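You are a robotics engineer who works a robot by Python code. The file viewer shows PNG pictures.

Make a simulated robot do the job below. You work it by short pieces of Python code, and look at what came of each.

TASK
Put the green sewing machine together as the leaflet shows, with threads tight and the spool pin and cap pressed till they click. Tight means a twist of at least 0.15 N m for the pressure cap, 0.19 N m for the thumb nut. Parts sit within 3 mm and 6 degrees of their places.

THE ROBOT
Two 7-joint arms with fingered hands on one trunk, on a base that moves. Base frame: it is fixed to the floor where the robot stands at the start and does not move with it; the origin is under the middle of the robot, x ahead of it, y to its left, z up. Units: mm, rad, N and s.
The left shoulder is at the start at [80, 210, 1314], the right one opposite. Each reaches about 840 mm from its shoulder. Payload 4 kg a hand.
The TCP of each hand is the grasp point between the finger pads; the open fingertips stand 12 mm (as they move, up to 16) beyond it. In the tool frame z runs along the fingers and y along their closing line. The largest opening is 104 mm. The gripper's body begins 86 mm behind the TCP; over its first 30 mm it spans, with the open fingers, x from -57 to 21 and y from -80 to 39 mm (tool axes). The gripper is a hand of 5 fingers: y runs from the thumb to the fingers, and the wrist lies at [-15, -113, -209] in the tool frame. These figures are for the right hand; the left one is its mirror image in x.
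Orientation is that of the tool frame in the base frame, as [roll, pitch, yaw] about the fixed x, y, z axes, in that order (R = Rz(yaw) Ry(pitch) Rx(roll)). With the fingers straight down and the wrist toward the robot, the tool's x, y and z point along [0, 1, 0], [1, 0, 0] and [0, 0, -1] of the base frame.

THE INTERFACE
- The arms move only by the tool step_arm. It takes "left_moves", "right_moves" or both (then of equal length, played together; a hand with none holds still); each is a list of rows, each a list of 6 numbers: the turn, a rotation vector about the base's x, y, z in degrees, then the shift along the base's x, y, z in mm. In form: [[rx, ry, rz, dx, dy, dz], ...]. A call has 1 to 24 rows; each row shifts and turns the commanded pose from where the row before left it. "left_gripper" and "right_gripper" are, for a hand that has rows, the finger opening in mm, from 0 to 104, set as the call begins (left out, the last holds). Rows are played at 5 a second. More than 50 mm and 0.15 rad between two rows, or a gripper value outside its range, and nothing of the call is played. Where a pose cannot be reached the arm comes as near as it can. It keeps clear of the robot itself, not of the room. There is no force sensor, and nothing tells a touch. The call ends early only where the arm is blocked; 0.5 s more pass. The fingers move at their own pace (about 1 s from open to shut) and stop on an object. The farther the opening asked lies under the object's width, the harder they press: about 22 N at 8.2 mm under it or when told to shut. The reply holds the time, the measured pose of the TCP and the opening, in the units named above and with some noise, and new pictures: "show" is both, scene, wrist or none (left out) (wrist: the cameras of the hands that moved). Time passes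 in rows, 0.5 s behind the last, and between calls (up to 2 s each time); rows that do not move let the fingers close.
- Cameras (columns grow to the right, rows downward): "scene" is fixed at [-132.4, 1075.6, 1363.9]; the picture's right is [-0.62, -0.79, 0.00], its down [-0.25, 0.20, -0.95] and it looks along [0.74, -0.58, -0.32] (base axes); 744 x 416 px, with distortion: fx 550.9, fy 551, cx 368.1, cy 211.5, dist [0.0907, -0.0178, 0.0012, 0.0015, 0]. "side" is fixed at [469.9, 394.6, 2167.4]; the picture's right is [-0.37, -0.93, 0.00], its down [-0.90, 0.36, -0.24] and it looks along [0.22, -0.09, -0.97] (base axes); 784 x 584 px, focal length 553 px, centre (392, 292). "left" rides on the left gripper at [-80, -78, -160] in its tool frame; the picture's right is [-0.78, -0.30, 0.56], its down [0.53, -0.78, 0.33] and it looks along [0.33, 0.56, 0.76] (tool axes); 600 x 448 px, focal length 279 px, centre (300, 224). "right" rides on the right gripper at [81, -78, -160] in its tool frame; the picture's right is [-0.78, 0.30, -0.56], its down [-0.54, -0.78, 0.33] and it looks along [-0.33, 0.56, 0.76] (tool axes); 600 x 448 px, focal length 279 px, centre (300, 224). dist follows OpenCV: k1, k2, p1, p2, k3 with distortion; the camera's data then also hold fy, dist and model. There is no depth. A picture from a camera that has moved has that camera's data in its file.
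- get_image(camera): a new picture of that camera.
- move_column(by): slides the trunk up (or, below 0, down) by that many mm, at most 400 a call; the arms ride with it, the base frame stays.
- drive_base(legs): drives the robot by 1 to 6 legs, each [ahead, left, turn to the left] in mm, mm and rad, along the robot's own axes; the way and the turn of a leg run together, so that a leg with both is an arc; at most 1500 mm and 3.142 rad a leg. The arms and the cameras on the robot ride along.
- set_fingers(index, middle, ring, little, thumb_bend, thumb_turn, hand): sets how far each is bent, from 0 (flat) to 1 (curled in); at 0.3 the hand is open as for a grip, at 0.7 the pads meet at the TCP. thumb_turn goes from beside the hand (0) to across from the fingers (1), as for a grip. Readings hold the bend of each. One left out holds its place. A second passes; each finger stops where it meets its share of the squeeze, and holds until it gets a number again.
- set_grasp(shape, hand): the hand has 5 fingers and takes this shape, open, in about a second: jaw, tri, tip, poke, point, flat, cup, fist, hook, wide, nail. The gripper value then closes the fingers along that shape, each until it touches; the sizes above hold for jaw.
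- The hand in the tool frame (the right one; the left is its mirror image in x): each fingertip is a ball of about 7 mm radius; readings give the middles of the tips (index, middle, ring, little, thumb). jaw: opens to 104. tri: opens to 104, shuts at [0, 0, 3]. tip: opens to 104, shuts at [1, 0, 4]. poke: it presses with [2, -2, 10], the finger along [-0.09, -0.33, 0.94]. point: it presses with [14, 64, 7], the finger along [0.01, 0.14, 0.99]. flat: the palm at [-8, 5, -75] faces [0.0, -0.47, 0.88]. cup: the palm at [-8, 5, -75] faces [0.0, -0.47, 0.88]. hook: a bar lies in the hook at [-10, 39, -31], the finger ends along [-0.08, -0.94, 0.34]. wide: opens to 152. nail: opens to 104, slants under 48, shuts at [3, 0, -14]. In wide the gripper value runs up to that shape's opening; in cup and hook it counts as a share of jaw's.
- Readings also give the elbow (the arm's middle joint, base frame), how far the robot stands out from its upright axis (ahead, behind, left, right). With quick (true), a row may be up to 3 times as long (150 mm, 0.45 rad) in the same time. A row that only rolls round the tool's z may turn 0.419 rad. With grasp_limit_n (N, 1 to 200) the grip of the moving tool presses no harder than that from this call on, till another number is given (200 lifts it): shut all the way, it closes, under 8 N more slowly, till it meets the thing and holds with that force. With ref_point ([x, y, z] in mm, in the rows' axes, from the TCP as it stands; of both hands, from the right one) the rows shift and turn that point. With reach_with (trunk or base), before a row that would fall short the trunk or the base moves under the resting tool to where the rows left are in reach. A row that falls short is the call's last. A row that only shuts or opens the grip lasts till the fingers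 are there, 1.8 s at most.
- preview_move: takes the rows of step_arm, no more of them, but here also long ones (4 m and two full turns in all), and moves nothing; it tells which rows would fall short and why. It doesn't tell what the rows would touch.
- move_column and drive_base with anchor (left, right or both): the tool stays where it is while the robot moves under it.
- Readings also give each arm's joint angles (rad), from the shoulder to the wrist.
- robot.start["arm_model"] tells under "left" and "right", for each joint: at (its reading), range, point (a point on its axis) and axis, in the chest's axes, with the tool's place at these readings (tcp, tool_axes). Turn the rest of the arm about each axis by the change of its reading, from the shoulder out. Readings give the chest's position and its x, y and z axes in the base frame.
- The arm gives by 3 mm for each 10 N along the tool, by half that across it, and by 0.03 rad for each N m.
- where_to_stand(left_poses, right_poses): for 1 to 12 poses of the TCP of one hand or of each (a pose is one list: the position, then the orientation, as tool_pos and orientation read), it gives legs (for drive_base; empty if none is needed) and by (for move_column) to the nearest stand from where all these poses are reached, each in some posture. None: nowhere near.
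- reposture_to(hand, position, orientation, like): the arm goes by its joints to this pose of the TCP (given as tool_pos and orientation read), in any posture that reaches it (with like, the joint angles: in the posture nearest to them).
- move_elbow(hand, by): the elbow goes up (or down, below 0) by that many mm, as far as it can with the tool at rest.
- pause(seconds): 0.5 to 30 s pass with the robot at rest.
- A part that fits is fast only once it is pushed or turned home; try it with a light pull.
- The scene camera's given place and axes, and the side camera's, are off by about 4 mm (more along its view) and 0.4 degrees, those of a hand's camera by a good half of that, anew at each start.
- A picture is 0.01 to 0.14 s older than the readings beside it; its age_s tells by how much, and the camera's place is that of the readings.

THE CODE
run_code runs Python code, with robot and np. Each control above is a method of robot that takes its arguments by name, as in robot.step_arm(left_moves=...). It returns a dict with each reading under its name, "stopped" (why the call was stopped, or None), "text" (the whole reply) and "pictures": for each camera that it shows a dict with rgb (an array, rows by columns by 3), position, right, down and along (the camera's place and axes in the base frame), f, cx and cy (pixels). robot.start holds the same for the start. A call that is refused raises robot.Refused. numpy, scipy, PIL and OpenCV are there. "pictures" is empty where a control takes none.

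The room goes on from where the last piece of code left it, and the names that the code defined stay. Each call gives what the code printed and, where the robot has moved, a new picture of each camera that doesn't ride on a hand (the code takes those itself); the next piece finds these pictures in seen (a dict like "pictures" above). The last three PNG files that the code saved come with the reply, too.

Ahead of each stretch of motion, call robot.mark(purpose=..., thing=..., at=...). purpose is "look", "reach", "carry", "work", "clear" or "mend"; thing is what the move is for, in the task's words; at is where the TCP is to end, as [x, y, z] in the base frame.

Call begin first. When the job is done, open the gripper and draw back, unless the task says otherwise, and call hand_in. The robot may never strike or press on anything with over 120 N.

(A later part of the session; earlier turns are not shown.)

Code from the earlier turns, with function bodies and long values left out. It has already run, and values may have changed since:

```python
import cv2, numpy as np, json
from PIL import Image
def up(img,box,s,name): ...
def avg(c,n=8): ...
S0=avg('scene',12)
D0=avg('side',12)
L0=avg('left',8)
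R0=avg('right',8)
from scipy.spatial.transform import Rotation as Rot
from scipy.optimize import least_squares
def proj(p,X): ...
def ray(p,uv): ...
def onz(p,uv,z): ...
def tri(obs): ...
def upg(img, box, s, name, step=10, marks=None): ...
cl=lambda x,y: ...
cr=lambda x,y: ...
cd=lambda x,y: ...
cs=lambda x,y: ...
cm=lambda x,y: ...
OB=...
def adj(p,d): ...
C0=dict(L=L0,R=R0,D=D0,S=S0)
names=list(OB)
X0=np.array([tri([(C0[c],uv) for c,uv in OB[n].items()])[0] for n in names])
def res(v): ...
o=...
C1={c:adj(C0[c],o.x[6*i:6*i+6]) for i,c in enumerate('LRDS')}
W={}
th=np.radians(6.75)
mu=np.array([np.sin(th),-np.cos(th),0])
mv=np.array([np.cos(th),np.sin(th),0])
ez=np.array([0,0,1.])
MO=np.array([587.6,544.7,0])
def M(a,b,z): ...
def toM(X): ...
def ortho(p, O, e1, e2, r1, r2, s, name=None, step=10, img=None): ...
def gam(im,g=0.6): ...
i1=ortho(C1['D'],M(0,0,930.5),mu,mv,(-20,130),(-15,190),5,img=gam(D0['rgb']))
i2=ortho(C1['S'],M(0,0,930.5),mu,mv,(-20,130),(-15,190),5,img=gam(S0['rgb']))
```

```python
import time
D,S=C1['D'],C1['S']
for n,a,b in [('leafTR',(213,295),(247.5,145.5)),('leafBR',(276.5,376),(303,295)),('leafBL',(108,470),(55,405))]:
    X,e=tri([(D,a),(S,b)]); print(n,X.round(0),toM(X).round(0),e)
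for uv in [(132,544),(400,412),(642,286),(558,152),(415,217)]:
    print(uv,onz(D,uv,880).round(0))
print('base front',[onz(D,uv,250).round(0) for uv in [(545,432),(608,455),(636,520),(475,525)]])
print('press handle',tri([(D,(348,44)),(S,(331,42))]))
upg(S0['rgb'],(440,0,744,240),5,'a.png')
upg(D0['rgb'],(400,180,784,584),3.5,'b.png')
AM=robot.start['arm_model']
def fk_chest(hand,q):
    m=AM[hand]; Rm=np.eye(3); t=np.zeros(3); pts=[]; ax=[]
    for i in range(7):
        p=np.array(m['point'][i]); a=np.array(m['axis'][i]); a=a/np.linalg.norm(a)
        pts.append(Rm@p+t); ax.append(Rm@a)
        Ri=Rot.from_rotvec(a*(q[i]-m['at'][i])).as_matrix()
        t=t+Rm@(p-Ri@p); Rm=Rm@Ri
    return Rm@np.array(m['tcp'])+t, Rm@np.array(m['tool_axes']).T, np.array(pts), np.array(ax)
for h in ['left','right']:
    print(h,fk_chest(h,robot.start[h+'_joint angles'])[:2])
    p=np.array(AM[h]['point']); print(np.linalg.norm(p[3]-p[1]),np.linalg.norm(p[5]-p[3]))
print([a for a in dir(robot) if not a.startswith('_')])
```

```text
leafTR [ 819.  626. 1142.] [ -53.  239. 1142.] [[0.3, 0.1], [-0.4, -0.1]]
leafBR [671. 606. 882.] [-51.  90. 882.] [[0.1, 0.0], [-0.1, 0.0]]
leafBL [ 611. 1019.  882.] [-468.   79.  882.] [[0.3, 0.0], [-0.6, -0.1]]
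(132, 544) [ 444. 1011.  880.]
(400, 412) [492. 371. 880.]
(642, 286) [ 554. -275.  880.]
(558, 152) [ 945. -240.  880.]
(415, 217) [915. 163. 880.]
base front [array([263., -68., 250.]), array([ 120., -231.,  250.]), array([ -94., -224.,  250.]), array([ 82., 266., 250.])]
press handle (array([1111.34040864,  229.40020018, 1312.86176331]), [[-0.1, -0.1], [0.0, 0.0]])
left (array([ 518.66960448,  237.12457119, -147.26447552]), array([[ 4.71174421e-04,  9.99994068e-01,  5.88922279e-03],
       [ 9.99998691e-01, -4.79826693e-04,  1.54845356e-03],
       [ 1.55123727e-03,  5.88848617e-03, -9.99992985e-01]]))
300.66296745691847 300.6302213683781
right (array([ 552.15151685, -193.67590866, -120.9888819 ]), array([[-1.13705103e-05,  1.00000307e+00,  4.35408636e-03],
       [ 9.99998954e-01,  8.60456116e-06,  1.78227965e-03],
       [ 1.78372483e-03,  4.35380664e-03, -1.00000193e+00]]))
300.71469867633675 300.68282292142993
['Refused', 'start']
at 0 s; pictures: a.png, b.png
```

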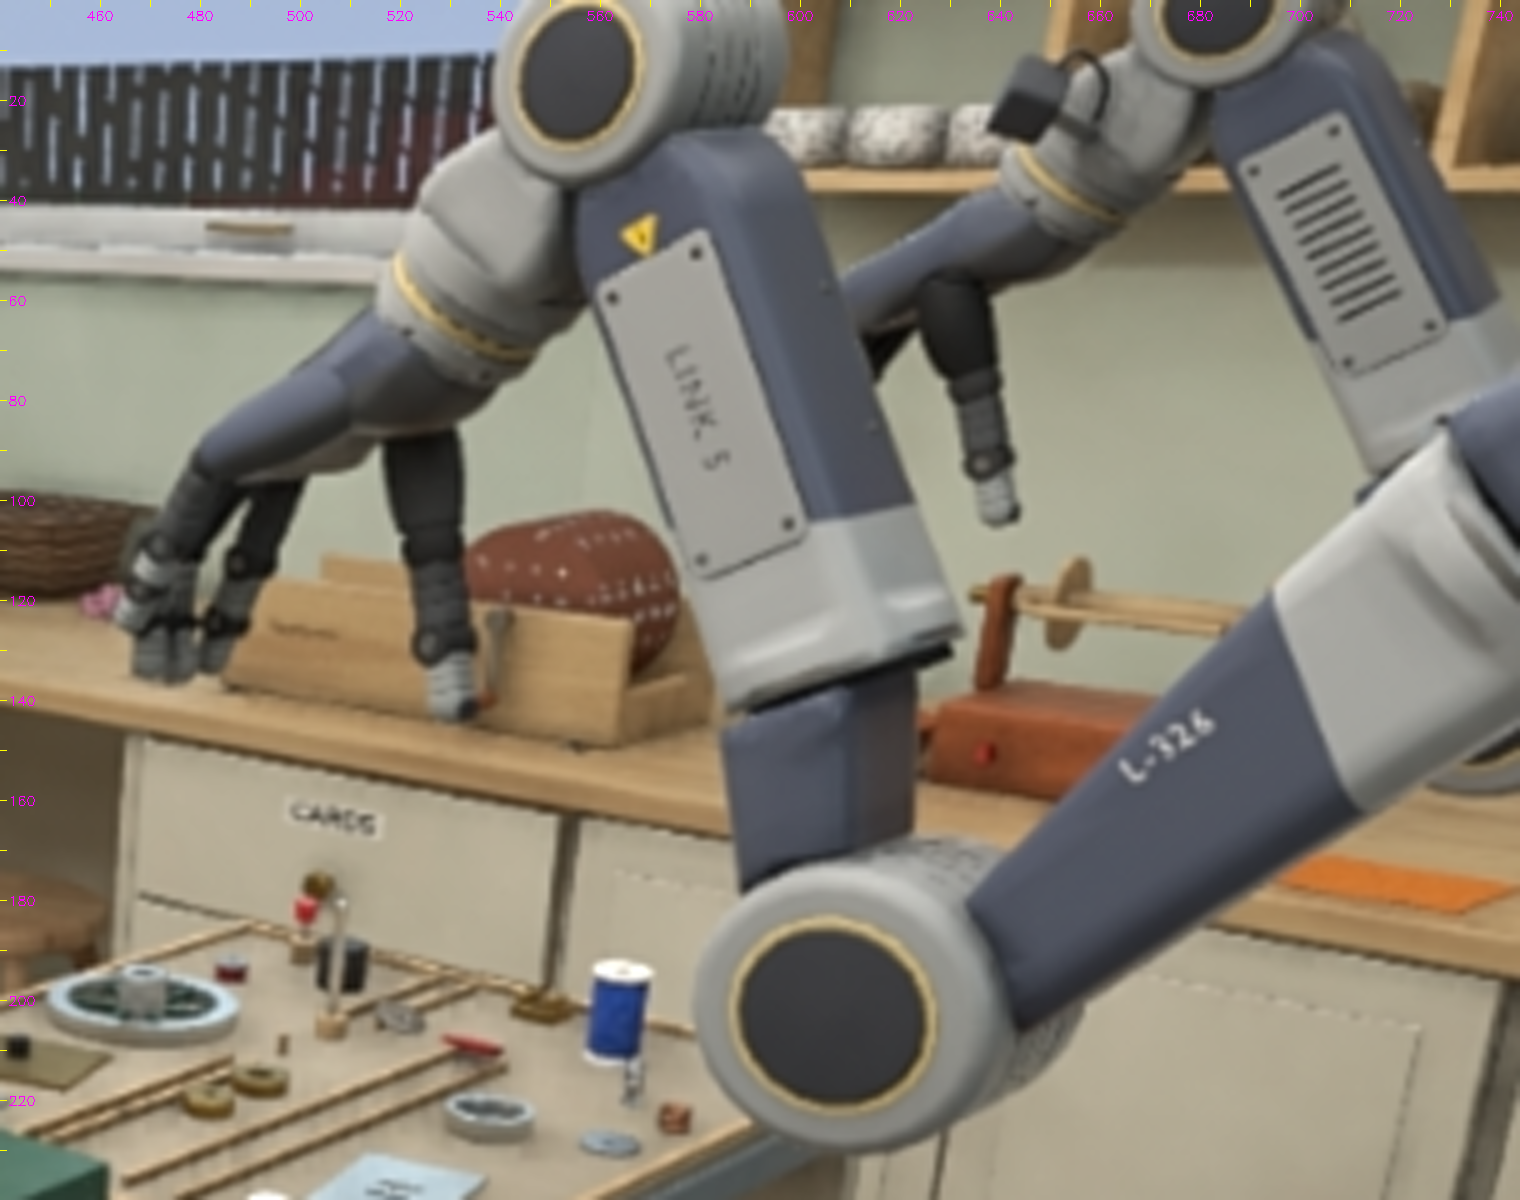

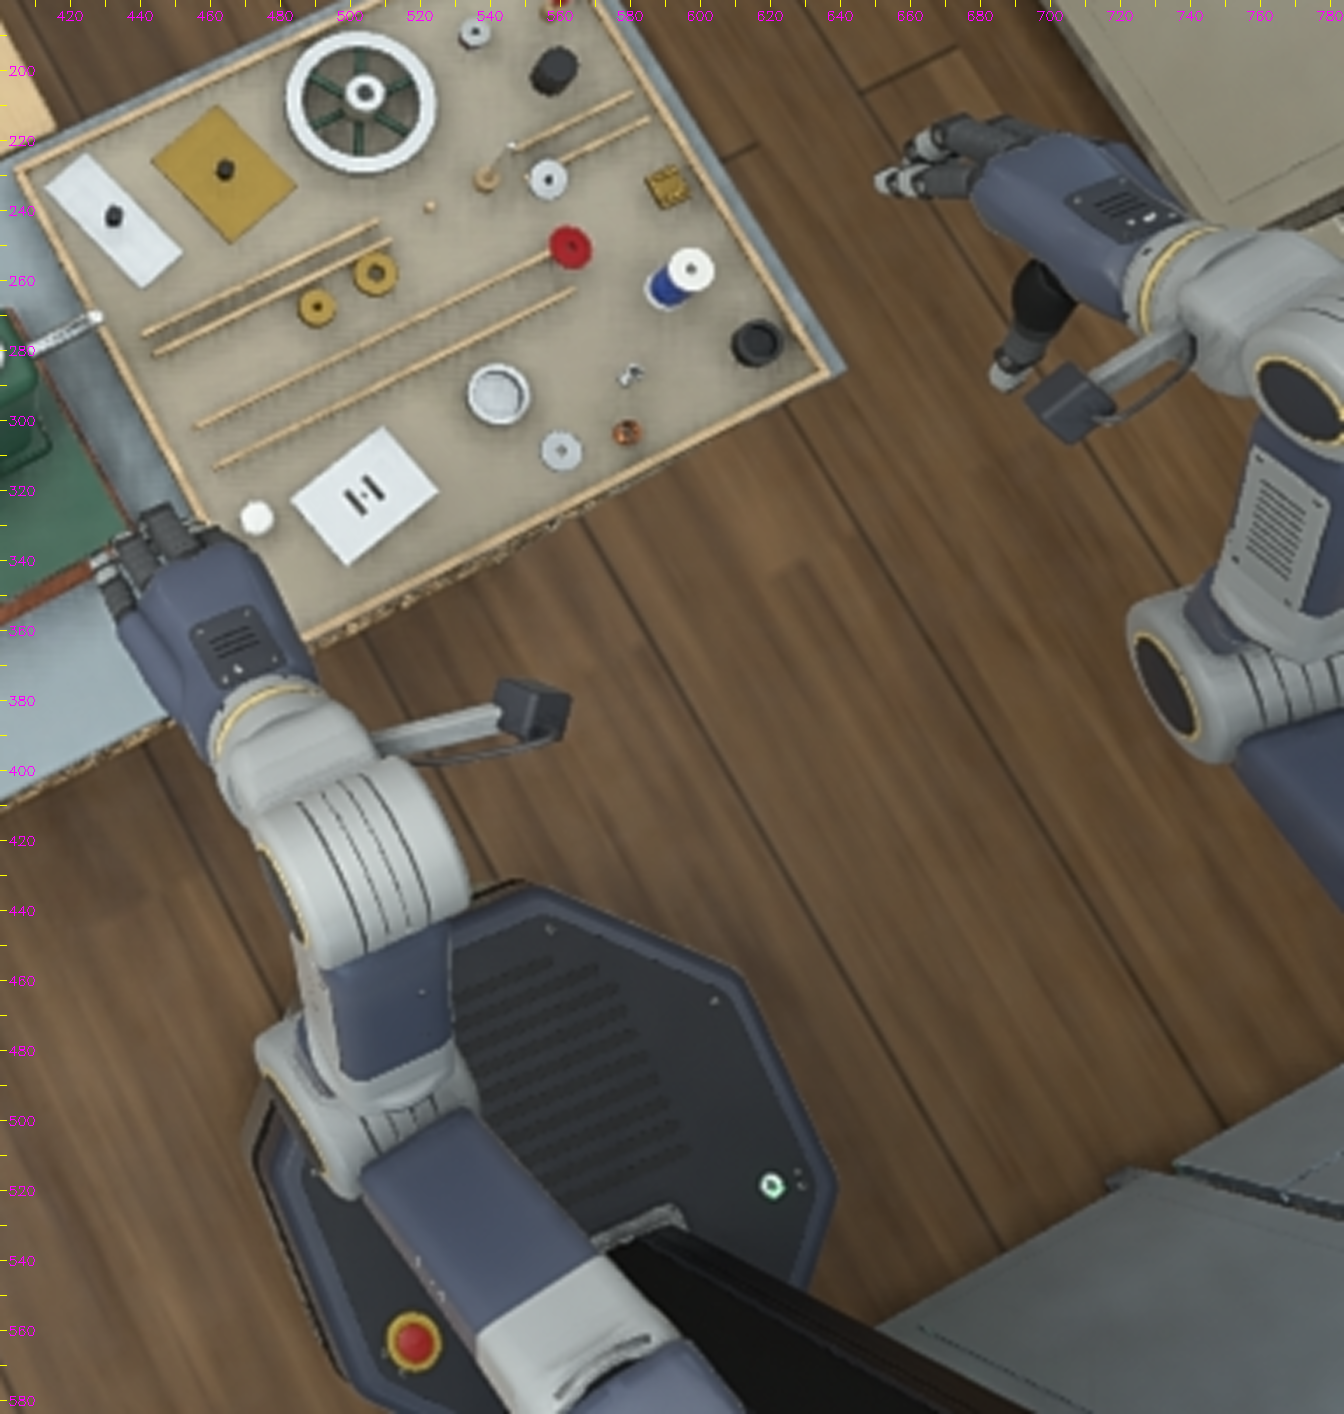

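```python
r=robot.get_image(camera='right'); print(r.keys())
ps=np.array([np.r_[(p:=robot.get_image(camera='right')['pictures']['right'])['position'],p['along']*1000] for i in range(6)]); print(ps)
R00=np.array([[0,1,0],[1,0,0],[0,0,-1.]]).T
def RT(psi,lam=0,kap=0,hand='right'):
    s=1 if hand=='right' else -1
    return Rot.from_euler('z',psi,degrees=True).as_matrix()@R00@Rot.from_euler('y',-lam*s,degrees=True).as_matrix()@Rot.from_euler('x',kap,degrees=True).as_matrix()
def ik(hand,P,Rm,base,q0,iters=60):
    # base=(x,y,heading,chest z)
    Rb=Rot.from_euler('z',base[2]).as_matrix(); c=np.array([base[0],base[1],base[3]])+Rb@[4.5,0,0]
    Pc=Rb.T@(P-c); Rc=Rb.T@Rm; q=np.array(q0,float); rg=np.array(AM[hand]['range'])
    for it in range(iters):
        p,Rq,pts,ax=fk_chest(hand,q)
        e=np.r_[(Pc-p)/300,Rot.from_matrix(Rc@Rq.T).as_rotvec()]
        if np.linalg.norm(e)<2e-4: break
        J=np.vstack([np.cross(ax,p-pts).T/300,ax.T])
        w=np.ones(7)
        for k in range(3):
            Jw=J*w; dq=w*(Jw.T@np.linalg.solve(Jw@Jw.T+1e-3*np.eye(6),e))
            bad=((q+dq<rg[:,0])|(q+dq>rg[:,1]))&(w>0.1)
            if not bad.any(): break
            w[bad]=0.02
        n=np.abs(dq).max(); dq*=min(1,0.3/max(n,1e-9)); q=np.clip(q+dq,rg[:,0],rg[:,1])
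    return q,np.linalg.norm(e),Rb@pts[3]+c
qR=robot.start['right_joint angles']; qL=robot.start['left_joint angles']
tests={'hook':(W['hook'],RT(20,25)),'case':(W['case'],RT(0,25)),'bobbin':(W['bobbin'],RT(0,25)),'dog':(W['dog'],RT(20,50)),
'pit':(M(53,40,915),RT(72,25)),'dogp':(M(53,104,925),RT(96,50)),'bush0':(W['bush']+[0,0,15],RT(0)),'bush90':(W['bush']+[0,0,15],RT(90)),'bush150':(W['bush']+[0,0,15],RT(150)),'stud':(W['stud'],RT(45)),'boss':(W['boss']+[0,0,70],RT(30)),'cotter':(W['cotter'],RT(0)),'fp':(W['fpk'],RT(20))}
for base in [(170,250,0,1314),(170,300,0,1264),(170,250,0.1,1264)]:
    print(base)
    for n,(Pp,Rm) in tests.items():
        q,e,el=ik('right',Pp,Rm,base,qR); print(' ',n,round(e,3),q.round(2),el.round(0))
```

```text
dict_keys(['stopped', 'text', 'taken', 'pictures'])
[[ 483.4 -114.1 1349.3  555.3 -331.6 -762.6]
 [ 483.4 -114.1 1349.3  555.3 -331.6 -762.6]
 [ 483.4 -114.1 1349.3  555.3 -331.6 -762.6]
 [ 483.4 -114.1 1349.3  555.3 -331.6 -762.6]
 [ 483.4 -114.1 1349.3  555.3 -331.6 -762.6]
 [ 483.4 -114.1 1349.3  555.3 -331.6 -762.6]]
(170, 250, 0, 1314)
  hook 0.0 [ 0.74 -0.1  -0.49  1.84  0.03 -1.   -0.77] [ 211.   64. 1017.]
  case 0.0 [ 0.99  0.09 -0.33  1.7   0.14 -1.04 -0.82] [ 250.   30. 1014.]
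  bobbin 0.0 [ 0.35  0.89 -0.49  0.6  -0.05 -0.77 -0.03] [ 456.  -45. 1112.]
  dog 0.0 [ 0.94  0.24 -0.6   1.38 -0.02 -0.55 -0.92] [ 275.  -11. 1019.]
  pit 0.0 [-0.5   0.79 -0.91  1.01  0.18 -0.91 -0.03] [ 438.  125. 1095.]
  dogp 0.0 [-0.36  0.79 -1.06  0.94  0.15 -0.48 -0.48] [ 450.   97. 1096.]
  bush0 0.0 [-0.76  1.4  -0.62  0.6   0.08 -1.57  1.02] [ 472.  233. 1248.]
  bush90 0.0 [-0.57  1.47 -0.44  0.38  0.93 -1.37 -0.83] [ 505.  192. 1267.]
  bush150 0.255 [-0.64  1.63 -0.    0.03  0.62 -1.73 -1.87] [ 491.  221. 1312.]
  stud 0.0 [-0.43  1.17 -0.5   1.07  0.45 -1.48  0.14] [ 500.  143. 1182.]
  boss 0.0 [-0.18  1.13 -0.42  1.4   0.4  -1.78  0.2 ] [ 512.   79. 1171.]
  cotter 0.0 [ 0.49  1.12 -0.19  0.27  0.53 -0.83 -0.61] [ 480.  -87. 1167.]
  fp 0.0 [ 0.08  0.77 -0.44  0.87  0.37 -0.95 -0.11] [ 445.   16. 1086.]
(170, 300, 0, 1264)
  hook 0.0 [ 0.84  0.03 -0.46  1.91  0.17 -1.2  -0.88] [239.  90. 964.]
  case 0.0 [ 1.05  0.26 -0.3   1.69  0.24 -1.2  -0.88] [276.  35. 970.]
  bobbin 0.0 [ 0.44  0.95 -0.45  0.65  0.05 -0.85 -0.2 ] [ 459.  -18. 1076.]
  dog 0.0 [ 1.01  0.35 -0.57  1.42  0.18 -0.69 -1.09] [290.   9. 977.]
  pit 0.0 [-0.33  0.72 -0.89  1.31  0.2  -1.1  -0.15] [ 435.  137. 1031.]
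  dogp 0.0 [-0.15  0.72 -1.05  1.25  0.26 -0.66 -0.7 ] [ 441.  102. 1032.]
  bush0 0.0 [-0.57  1.44 -0.78  0.86  0.29 -1.74  1.01] [ 507.  238. 1211.]
  bush90 0.0 [-0.45  1.45 -0.42  0.62  0.94 -1.56 -0.75] [ 521.  211. 1212.]
  bush150 0.195 [-0.58  1.7  -0.    0.04  0.62 -1.87 -1.87] [ 501.  255. 1284.]
  stud 0.0 [-0.34  1.21 -0.45  1.2   0.5  -1.65  0.09] [ 513.  173. 1144.]
  boss 0.0 [ 0.02  1.28 -0.53  1.42  0.65 -1.85  0.24] [ 533.   75. 1164.]
  cotter 0.0 [ 0.54  1.32 -0.13  0.04  0.56 -0.84 -0.74] [ 494.  -61. 1173.]
  fp 0.0 [ 0.18  0.79 -0.4   1.01  0.41 -1.11 -0.21] [ 446.   46. 1040.]
(170, 250, 0.1, 1264)
  hook 0.0 [ 0.85 -0.1  -0.46  2.02  0.07 -1.18 -0.81] [232.  75. 967.]
  case 0.0 [ 1.14  0.12 -0.32  1.85  0.19 -1.22 -0.86] [275.  31. 964.]
  bobbin 0.0 [ 0.52  0.83 -0.45  0.87 -0.03 -0.96 -0.13] [ 459.  -45. 1049.]
  dog 0.0 [ 1.08  0.21 -0.55  1.56  0.07 -0.72 -1.06] [290.   4. 968.]
  pit 0.0 [-0.38  0.78 -0.87  1.21  0.16 -1.1  -0.05] [ 458.  128. 1042.]
  dogp 0.0 [-0.2   0.76 -1.04  1.18  0.16 -0.67 -0.54] [ 467.   91. 1040.]
  bush0 0.0 [-0.62  1.47 -0.71  0.72  0.2  -1.71  1.03] [ 503.  235. 1220.]
  bush90 0.0 [-0.45  1.48 -0.41  0.56  0.89 -1.51 -0.71] [ 529.  197. 1220.]
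  bush150 0.213 [-0.55  1.7  -0.    0.03  0.63 -1.81 -1.81] [ 510.  231. 1285.]
  stud 0.0 [-0.34  1.23 -0.45  1.16  0.45 -1.63  0.16] [ 526.  160. 1148.]
  boss 0.0 [ 0.04  1.3  -0.57  1.44  0.63 -1.86  0.35] [ 556.   56. 1168.]
  cotter 0.0 [ 0.65  1.04 -0.17  0.6   0.45 -1.05 -0.53] [ 482.  -83. 1095.]
  fp 0.0 [ 0.21  0.73 -0.4   1.11  0.33 -1.14 -0.1 ] [ 455.   21. 1028.]
at 0 s; pictures: none, as the robot has not moved
```

```python
from scipy.ndimage import gaussian_filter1d
from scipy.spatial.transform import Slerp
ST=dict(robot.start); LOG=[]; CMD={}
def upd(r):
    for k,v in r.items():
        if k not in('pictures',): ST[k]=v
    if r.get('stopped'): print('STOPPED:',r['stopped'])
    return r
def pose(h): return np.array(ST[h+'_tool_pos'],float),Rot.from_euler('xyz',ST[h+'_orientation']).as_matrix()
def rv(Ra,Rb): return Rot.from_matrix(Rb@Ra.T).as_rotvec()
def dense(P0,R0,way,v,w,blend):
    Ps=[P0];Rs=[R0];T=[0]
    for wp in way:
        Pn,Rn=np.array(wp[0],float),wp[1]; vv=wp[2] if len(wp)>2 else v
        T.append(T[-1]+max(np.linalg.norm(Pn-Ps[-1])/vv,np.linalg.norm(rv(Rs[-1],Rn))/w,1e-3)); Ps.append(Pn);Rs.append(Rn)
    return np.array(T),np.array(Ps),Rs
def sample(T,Ps,Rs,n,blend=0.7):
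    # box-filtered polyline: rounded corners, eased start and stop
    tt=np.linspace(-blend,T[-1]+blend,n+1)[1:]; sl=Slerp(T,Rot.from_matrix(Rs)); out=[]
    for t in tt:
        u=np.clip(t+np.linspace(-blend,blend,15),0,T[-1])
        out.append((np.array([np.interp(u,T,Ps[:,k]).mean() for k in range(3)]),sl(u).mean().as_matrix()))
    return out
def torows(P0,R0,pts):
    rows=[]
    for Pn,Rn in pts:
        rows.append([float(x) for x in np.r_[np.degrees(rv(R0,Rn)),Pn-P0]]); P0,R0=Pn,Rn
    return rows
def plan(ways,v=42,w=0.135,blend=0.7):
    d={h:dense(*pose(h),wy,v,w,blend) for h,wy in ways.items()}
    n=max(1,int(np.ceil(max(x[0][-1] for x in d.values())+2*blend)))
    return {h:sample(*d[h],n,blend) for h in d}
def go(right=None,left=None,v=42,w=0.135,blend=0.7,gr=None,gl=None,preview=False,lim=None,quiet=False):
    ways={h:x for h,x in (('right',right),('left',left)) if x is not None}
    pts=plan(ways,v,w,blend); rows={h:torows(*pose(h),pts[h]) for h in pts}; n=len(next(iter(rows.values())))
    if preview:
        st=int(np.ceil(n/24)); idx=sorted(set(list(range(n-1,-1,-st))))
        r=robot.preview_move(**{h+'_moves':torows(*pose(h),[pts[h][i] for i in idx]) for h in pts}); print(n,r['text'][:700]); return pts
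    k=int(np.ceil(n/24)); m=int(np.ceil(n/k))
    for i in range(0,n,m):
        kw={h+'_moves':rows[h][i:i+m] for h in rows}
        if i==0:
            if gr is not None: kw['right_gripper']=gr
            if gl is not None: kw['left_gripper']=gl
            if lim is not None: kw['grasp_limit_n']=lim
        r=upd(robot.step_arm(**kw))
        if r.get('stopped'): break
    if not quiet:
      for h in ways:
        Pn,Rn=pose(h); print(h,'n',n,'at',Pn,'err',(Pn-ways[h][-1][0]).round(1),np.degrees(rv(ways[h][-1][1],Rn)).round(2),'gap',ST[h+'_finger_gap'],'q',np.round(ST[h+'_joint angles'],2),'elb',np.round(ST[h+'_elbow']))
    return r
def mark(purpose,thing,at): robot.mark(purpose=purpose,thing=thing,at=[float(x) for x in at])
CAMT={}
for h,p in (('left',L0),('right',R0)):
    Pn,Rn=pose(h); CAMT[h]=(Rn.T@(p['position']-Pn),Rn.T@np.array([p['right'],p['down'],p['along']]).T); print(h,CAMT[h])
def vcam(h,Pn,Rn):
    c,A=CAMT[h]; A=Rn@A
    return dict(position=Pn+Rn@c,right=A[:,0],down=A[:,1],along=A[:,2],f=278.8,cx=300.,cy=224.)
PL=np.array([545,640,1030.]); RL=RT(-5,0,-15,'left')
print(RL.round(2),'wrist',PL+RL@[15,-114,-209])
c=vcam('left',PL,RL); print(c['position'],proj(c,[M(53,40,915),M(53,104,927),M(53,104,966),M(25,104,1060),W['bush'],W['stud']]).round(0))
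off=np.array([175,255,0.])
go(left=[(PL-off,RL)],preview=True);
```

```text
left (array([ -81.58384702,  -79.25155829, -159.73229609]), array([[-0.77553923,  0.53635812,  0.33298691],
       [-0.29868454, -0.77642562,  0.55495735],
       [ 0.55617838,  0.33088375,  0.76232612]]))
right (array([  79.87455616,  -75.83709308, -158.9996245 ]), array([[-0.77660559, -0.53507445, -0.33247553],
       [ 0.29645682, -0.7761786 ,  0.55644577],
       [-0.55584974,  0.3336017 ,  0.76138265]]))
[[ 0.09  0.96  0.26]
 [ 1.   -0.08 -0.02]
 [ 0.    0.26 -0.97]] wrist [ 382.72347529  669.25465383 1202.37312655]
[ 420.44522998  569.0016463  1163.77773745] [[ 456.  181.]
 [ 414.  153.]
 [ 401.  129.]
 [ 337.   78.]
 [ 312.  -32.]
 [ 371. -126.]]
8 every row is in reach
left fingertips at the last pose, as now bent (base frame): [[424.0, 374.0, 1043.0], [426.0, 391.0, 1042.0], [428.0, 408.0, 1046.0], [421.0, 423.0, 1064.0], [311.0, 390.0, 1014.0]]
at 0 s; pictures: scene, side
```

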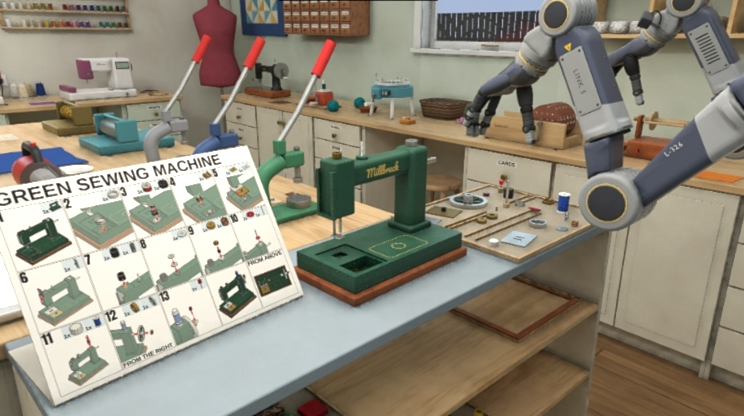

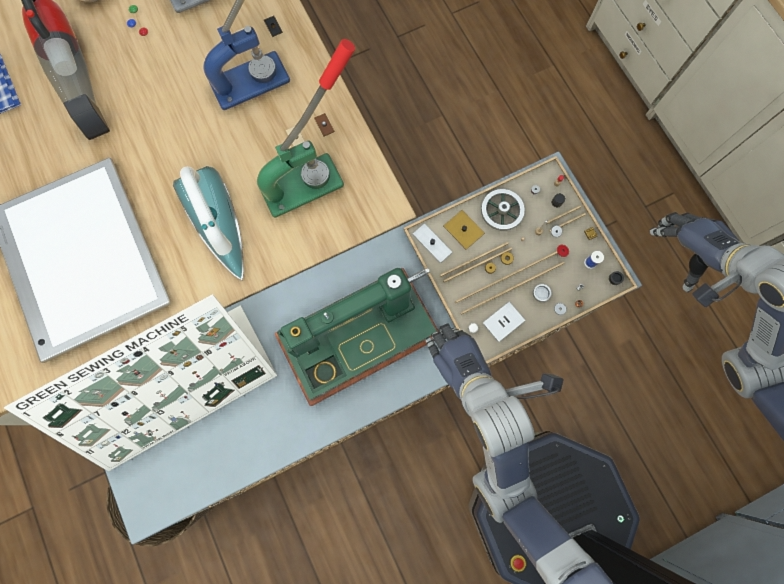

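```python
PL=np.array([555,645,1030.])
mark('reach','green sewing machine',PL-off)
go(left=[(PL-off,RL)])
mark('reach','green sewing machine',PL)
r=upd(robot.drive_base(legs=[[175,255,0]])); print(r['text'])
L1=avg('left',6); R1=avg('right',6)
for h,p in (('left',L1),('right',R1)):
    Pn,Rn=pose(h); print(h,Rn.T@(p['position']-Pn))
upg(L1['rgb'],(0,0,600,448),2,'a.png',20); upg(R1['rgb'],(0,0,600,448),2,'b.png',20);
```

```text
left n 8 at [ 378.3  390.9 1032.1] err [-1.7  0.9  2.1] [-0.17  0.08 -0.15] gap 103.8 q [ 0.67  0.14  0.36  2.06  0.75 -1.67 -0.84] elb [ 101.  217. 1014.]
clock: 5.4
left_tool_pos: [551.0, 644.2, 1032.0]
left_orientation: [2.881, 0.002, 1.483]
left_finger_gap: 103.8
left_shape: jaw
left_bend: [0.3, 0.3, 0.3, 0.3, 0.3, 0.97]
left_fingertips: [[-6.7, 57.9, 3.0], [10.6, 59.5, 4.1], [28.1, 59.9, -0.3], [43.6, 56.8, -19.0], [0.1, -59.6, 2.4]]
left_joint angles: [0.67, 0.138, 0.36, 2.066, 0.75, -1.67, -0.838]
left_elbow: [277.1, 471.8, 1016.3]
right_tool_pos: [734.6, 62.7, 1189.4]
right_orientation: [-3.14, 0.001, 1.575]
right_finger_gap: 103.7
right_shape: jaw
right_bend: [0.3, 0.3, 0.3, 0.3, 0.3, 0.97]
right_fingertips: [[6.3, 58.4, 3.1], [-10.4, 58.9, 4.4], [-27.4, 58.4, 0.2], [-43.6, 56.9, -18.8], [-0.1, -58.8, 1.6]]
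right_joint angles: [0.229, 1.002, -0.307, 1.669, 0.262, -1.969, 0.213]
right_elbow: [491.7, -19.6, 1137.3]
trunk travel left (down, up): [-689.0, 151.0]
robot x, y, heading: [174.4, 253.2, 0.007]
stands out: [635.0, 270.0, 474.0, 328.0]
chest position: [176.4, 253.8, 1314.5]
chest axes: [[1.0, 0.0032, -0.0024], [-0.0032, 1.0, -0.0005], [0.0024, 0.0005, 1.0]]
left [ -79.42717378  -78.03976403 -161.08733437]
right [  78.77117567  -79.02469912 -160.55319621]
at 5 s; pictures: scene, side, a.png, b.png
```

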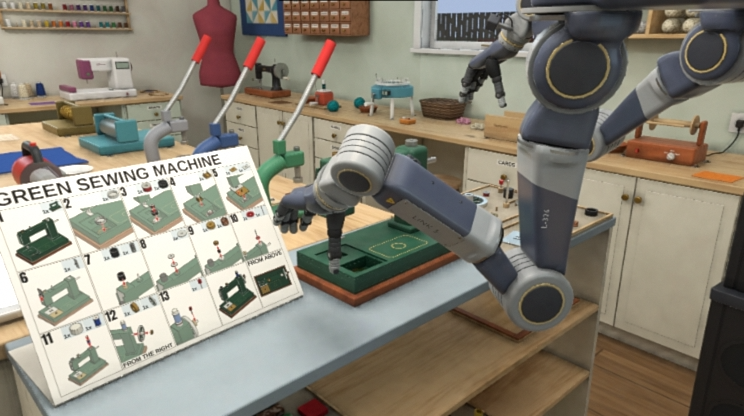

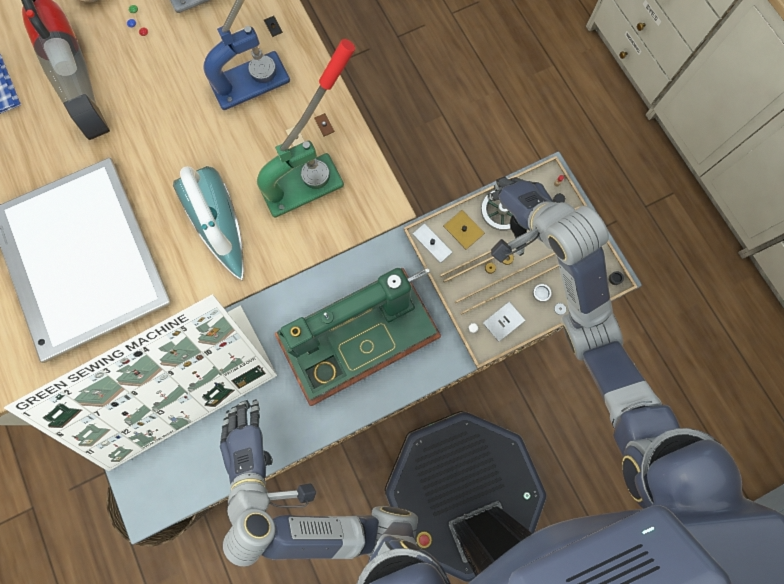

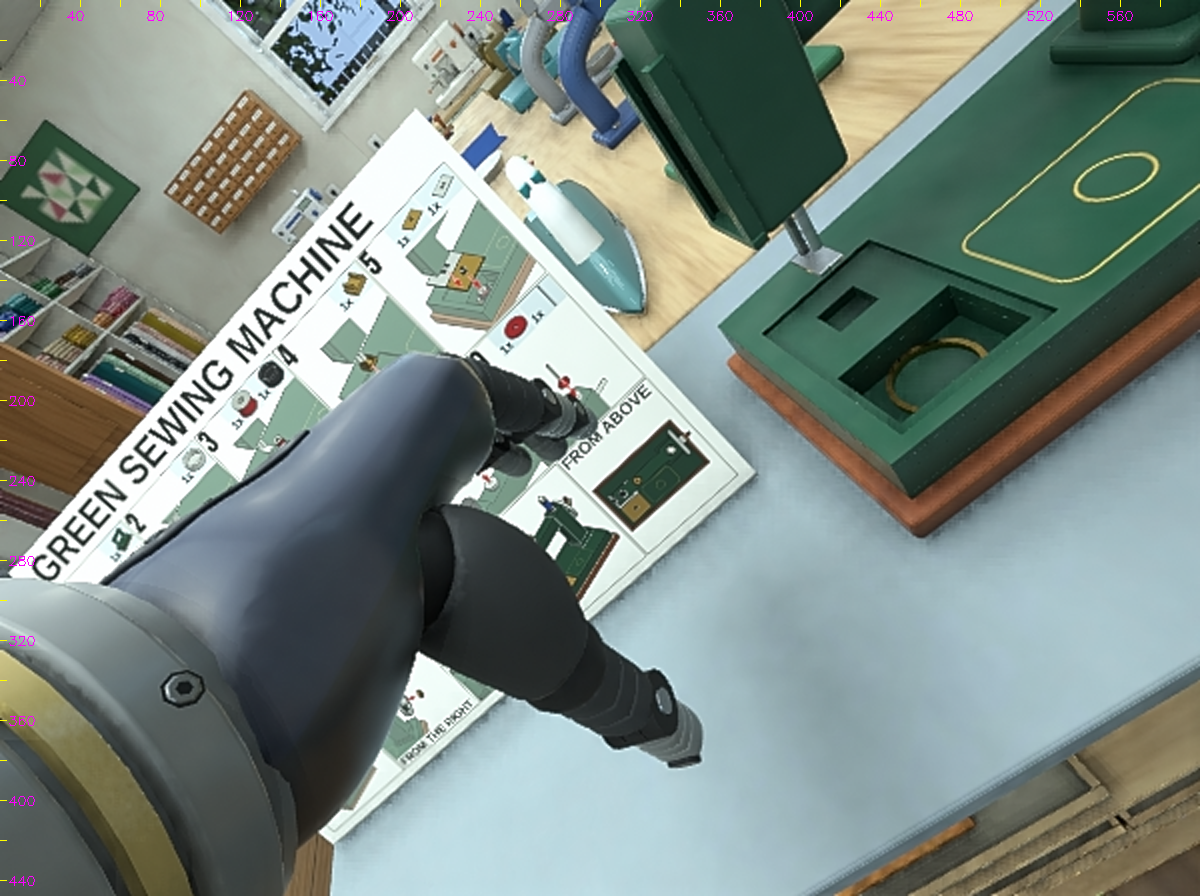

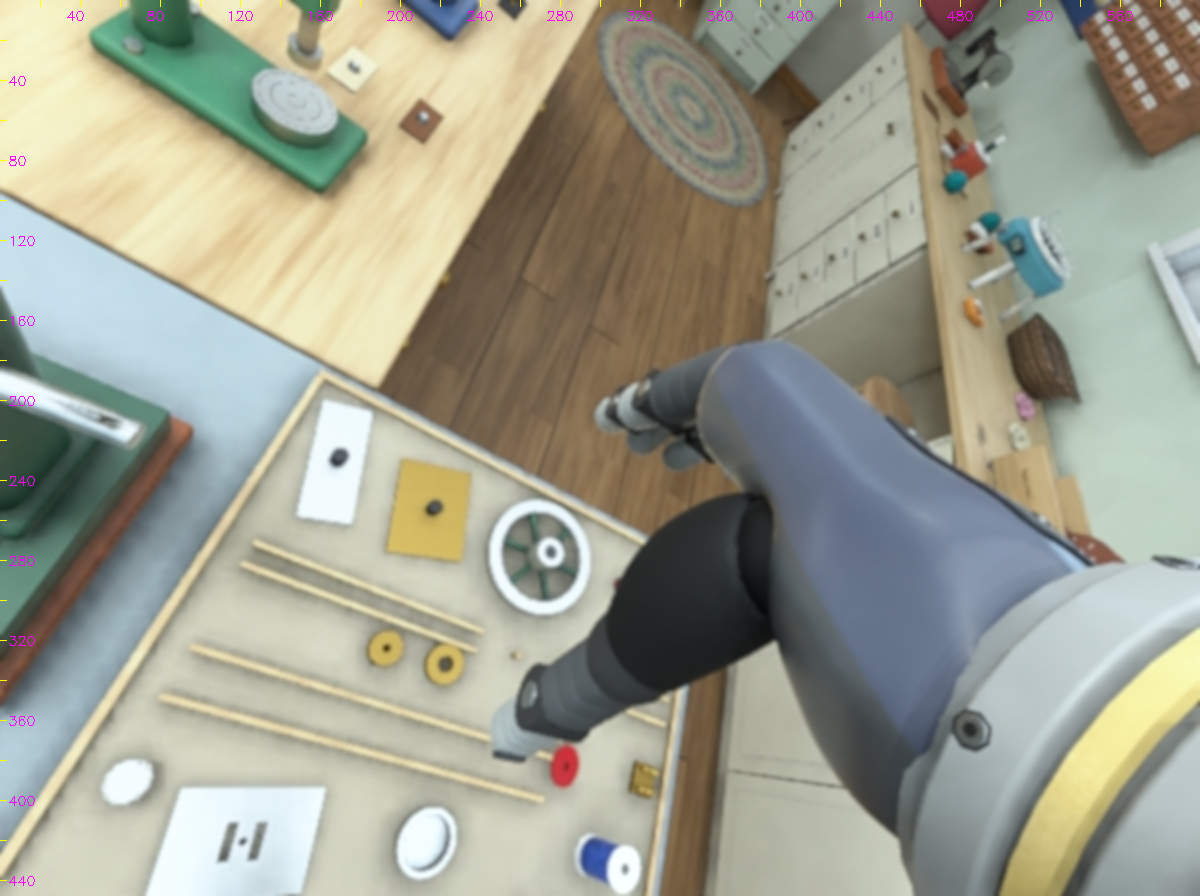

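```python
for i in range(6):
    r=upd(robot.pause(seconds=0.5)); p=robot.get_image(camera='right')['pictures']['right']
    print(r['right_tool_pos'],r['right_orientation'],p['position'],p['along'],p['right'],r['right_joint angles'],r['robot x, y, heading'],r['chest position'])
L1=avg('left',8); R1=avg('right',8)
upg(gam(L1['rgb']),(350,90,550,270),7,'a.png')
upg(gam(L1['rgb']),(290,0,440,150),8,'b.png')
upg(L1['rgb'],(100,70,380,290),5,'c.png');
```

```text
[734.9, 62.3, 1189.1] [-3.14, 0.001, 1.575] [ 655.8  141.  1349.8] [ 0.5547 -0.3323 -0.7628] [ 0.3007 -0.7747  0.5562] [0.229, 1.0, -0.307, 1.669, 0.262, -1.967, 0.213] [174.3, 253.2, 0.007] [176.4, 253.6, 1314.5]
[734.8, 60.2, 1190.9] [-3.14, 0.001, 1.575] [ 655.5  140.8 1349.8] [ 0.5549 -0.3322 -0.7627] [ 0.3005 -0.7748  0.5562] [0.229, 1.0, -0.307, 1.669, 0.262, -1.969, 0.213] [174.3, 253.1, 0.007] [176.2, 253.4, 1314.5]
[734.8, 60.2, 1191.0] [-3.14, 0.001, 1.575] [ 656.6  140.2 1350.5] [ 0.5558 -0.3324 -0.762 ] [ 0.3002 -0.7744  0.5569] [0.229, 1.0, -0.307, 1.669, 0.262, -1.969, 0.213] [174.3, 253.1, 0.007] [176.2, 253.4, 1314.5]
[734.8, 60.2, 1191.0] [-3.14, 0.001, 1.575] [ 656.6  140.2 1350.5] [ 0.5558 -0.3324 -0.762 ] [ 0.3002 -0.7744  0.5569] [0.229, 1.0, -0.307, 1.669, 0.262, -1.969, 0.213] [174.3, 253.1, 0.007] [176.2, 253.4, 1314.5]
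[734.8, 60.2, 1191.0] [-3.14, 0.001, 1.575] [ 656.7  140.2 1350.5] [ 0.5558 -0.3324 -0.762 ] [ 0.3002 -0.7744  0.5569] [0.229, 1.0, -0.307, 1.669, 0.262, -1.969, 0.213] [174.3, 253.1, 0.007] [176.2, 253.4, 1314.5]
[734.8, 60.2, 1191.0] [-3.14, 0.001, 1.575] [ 656.7  140.2 1350.5] [ 0.5558 -0.3324 -0.762 ] [ 0.3002 -0.7744  0.5569] [0.229, 1.0, -0.307, 1.669, 0.262, -1.969, 0.213] [174.3, 253.1, 0.007] [176.2, 253.4, 1314.5]
at 8 s; pictures: scene, side, a.png, b.png, c.png
```

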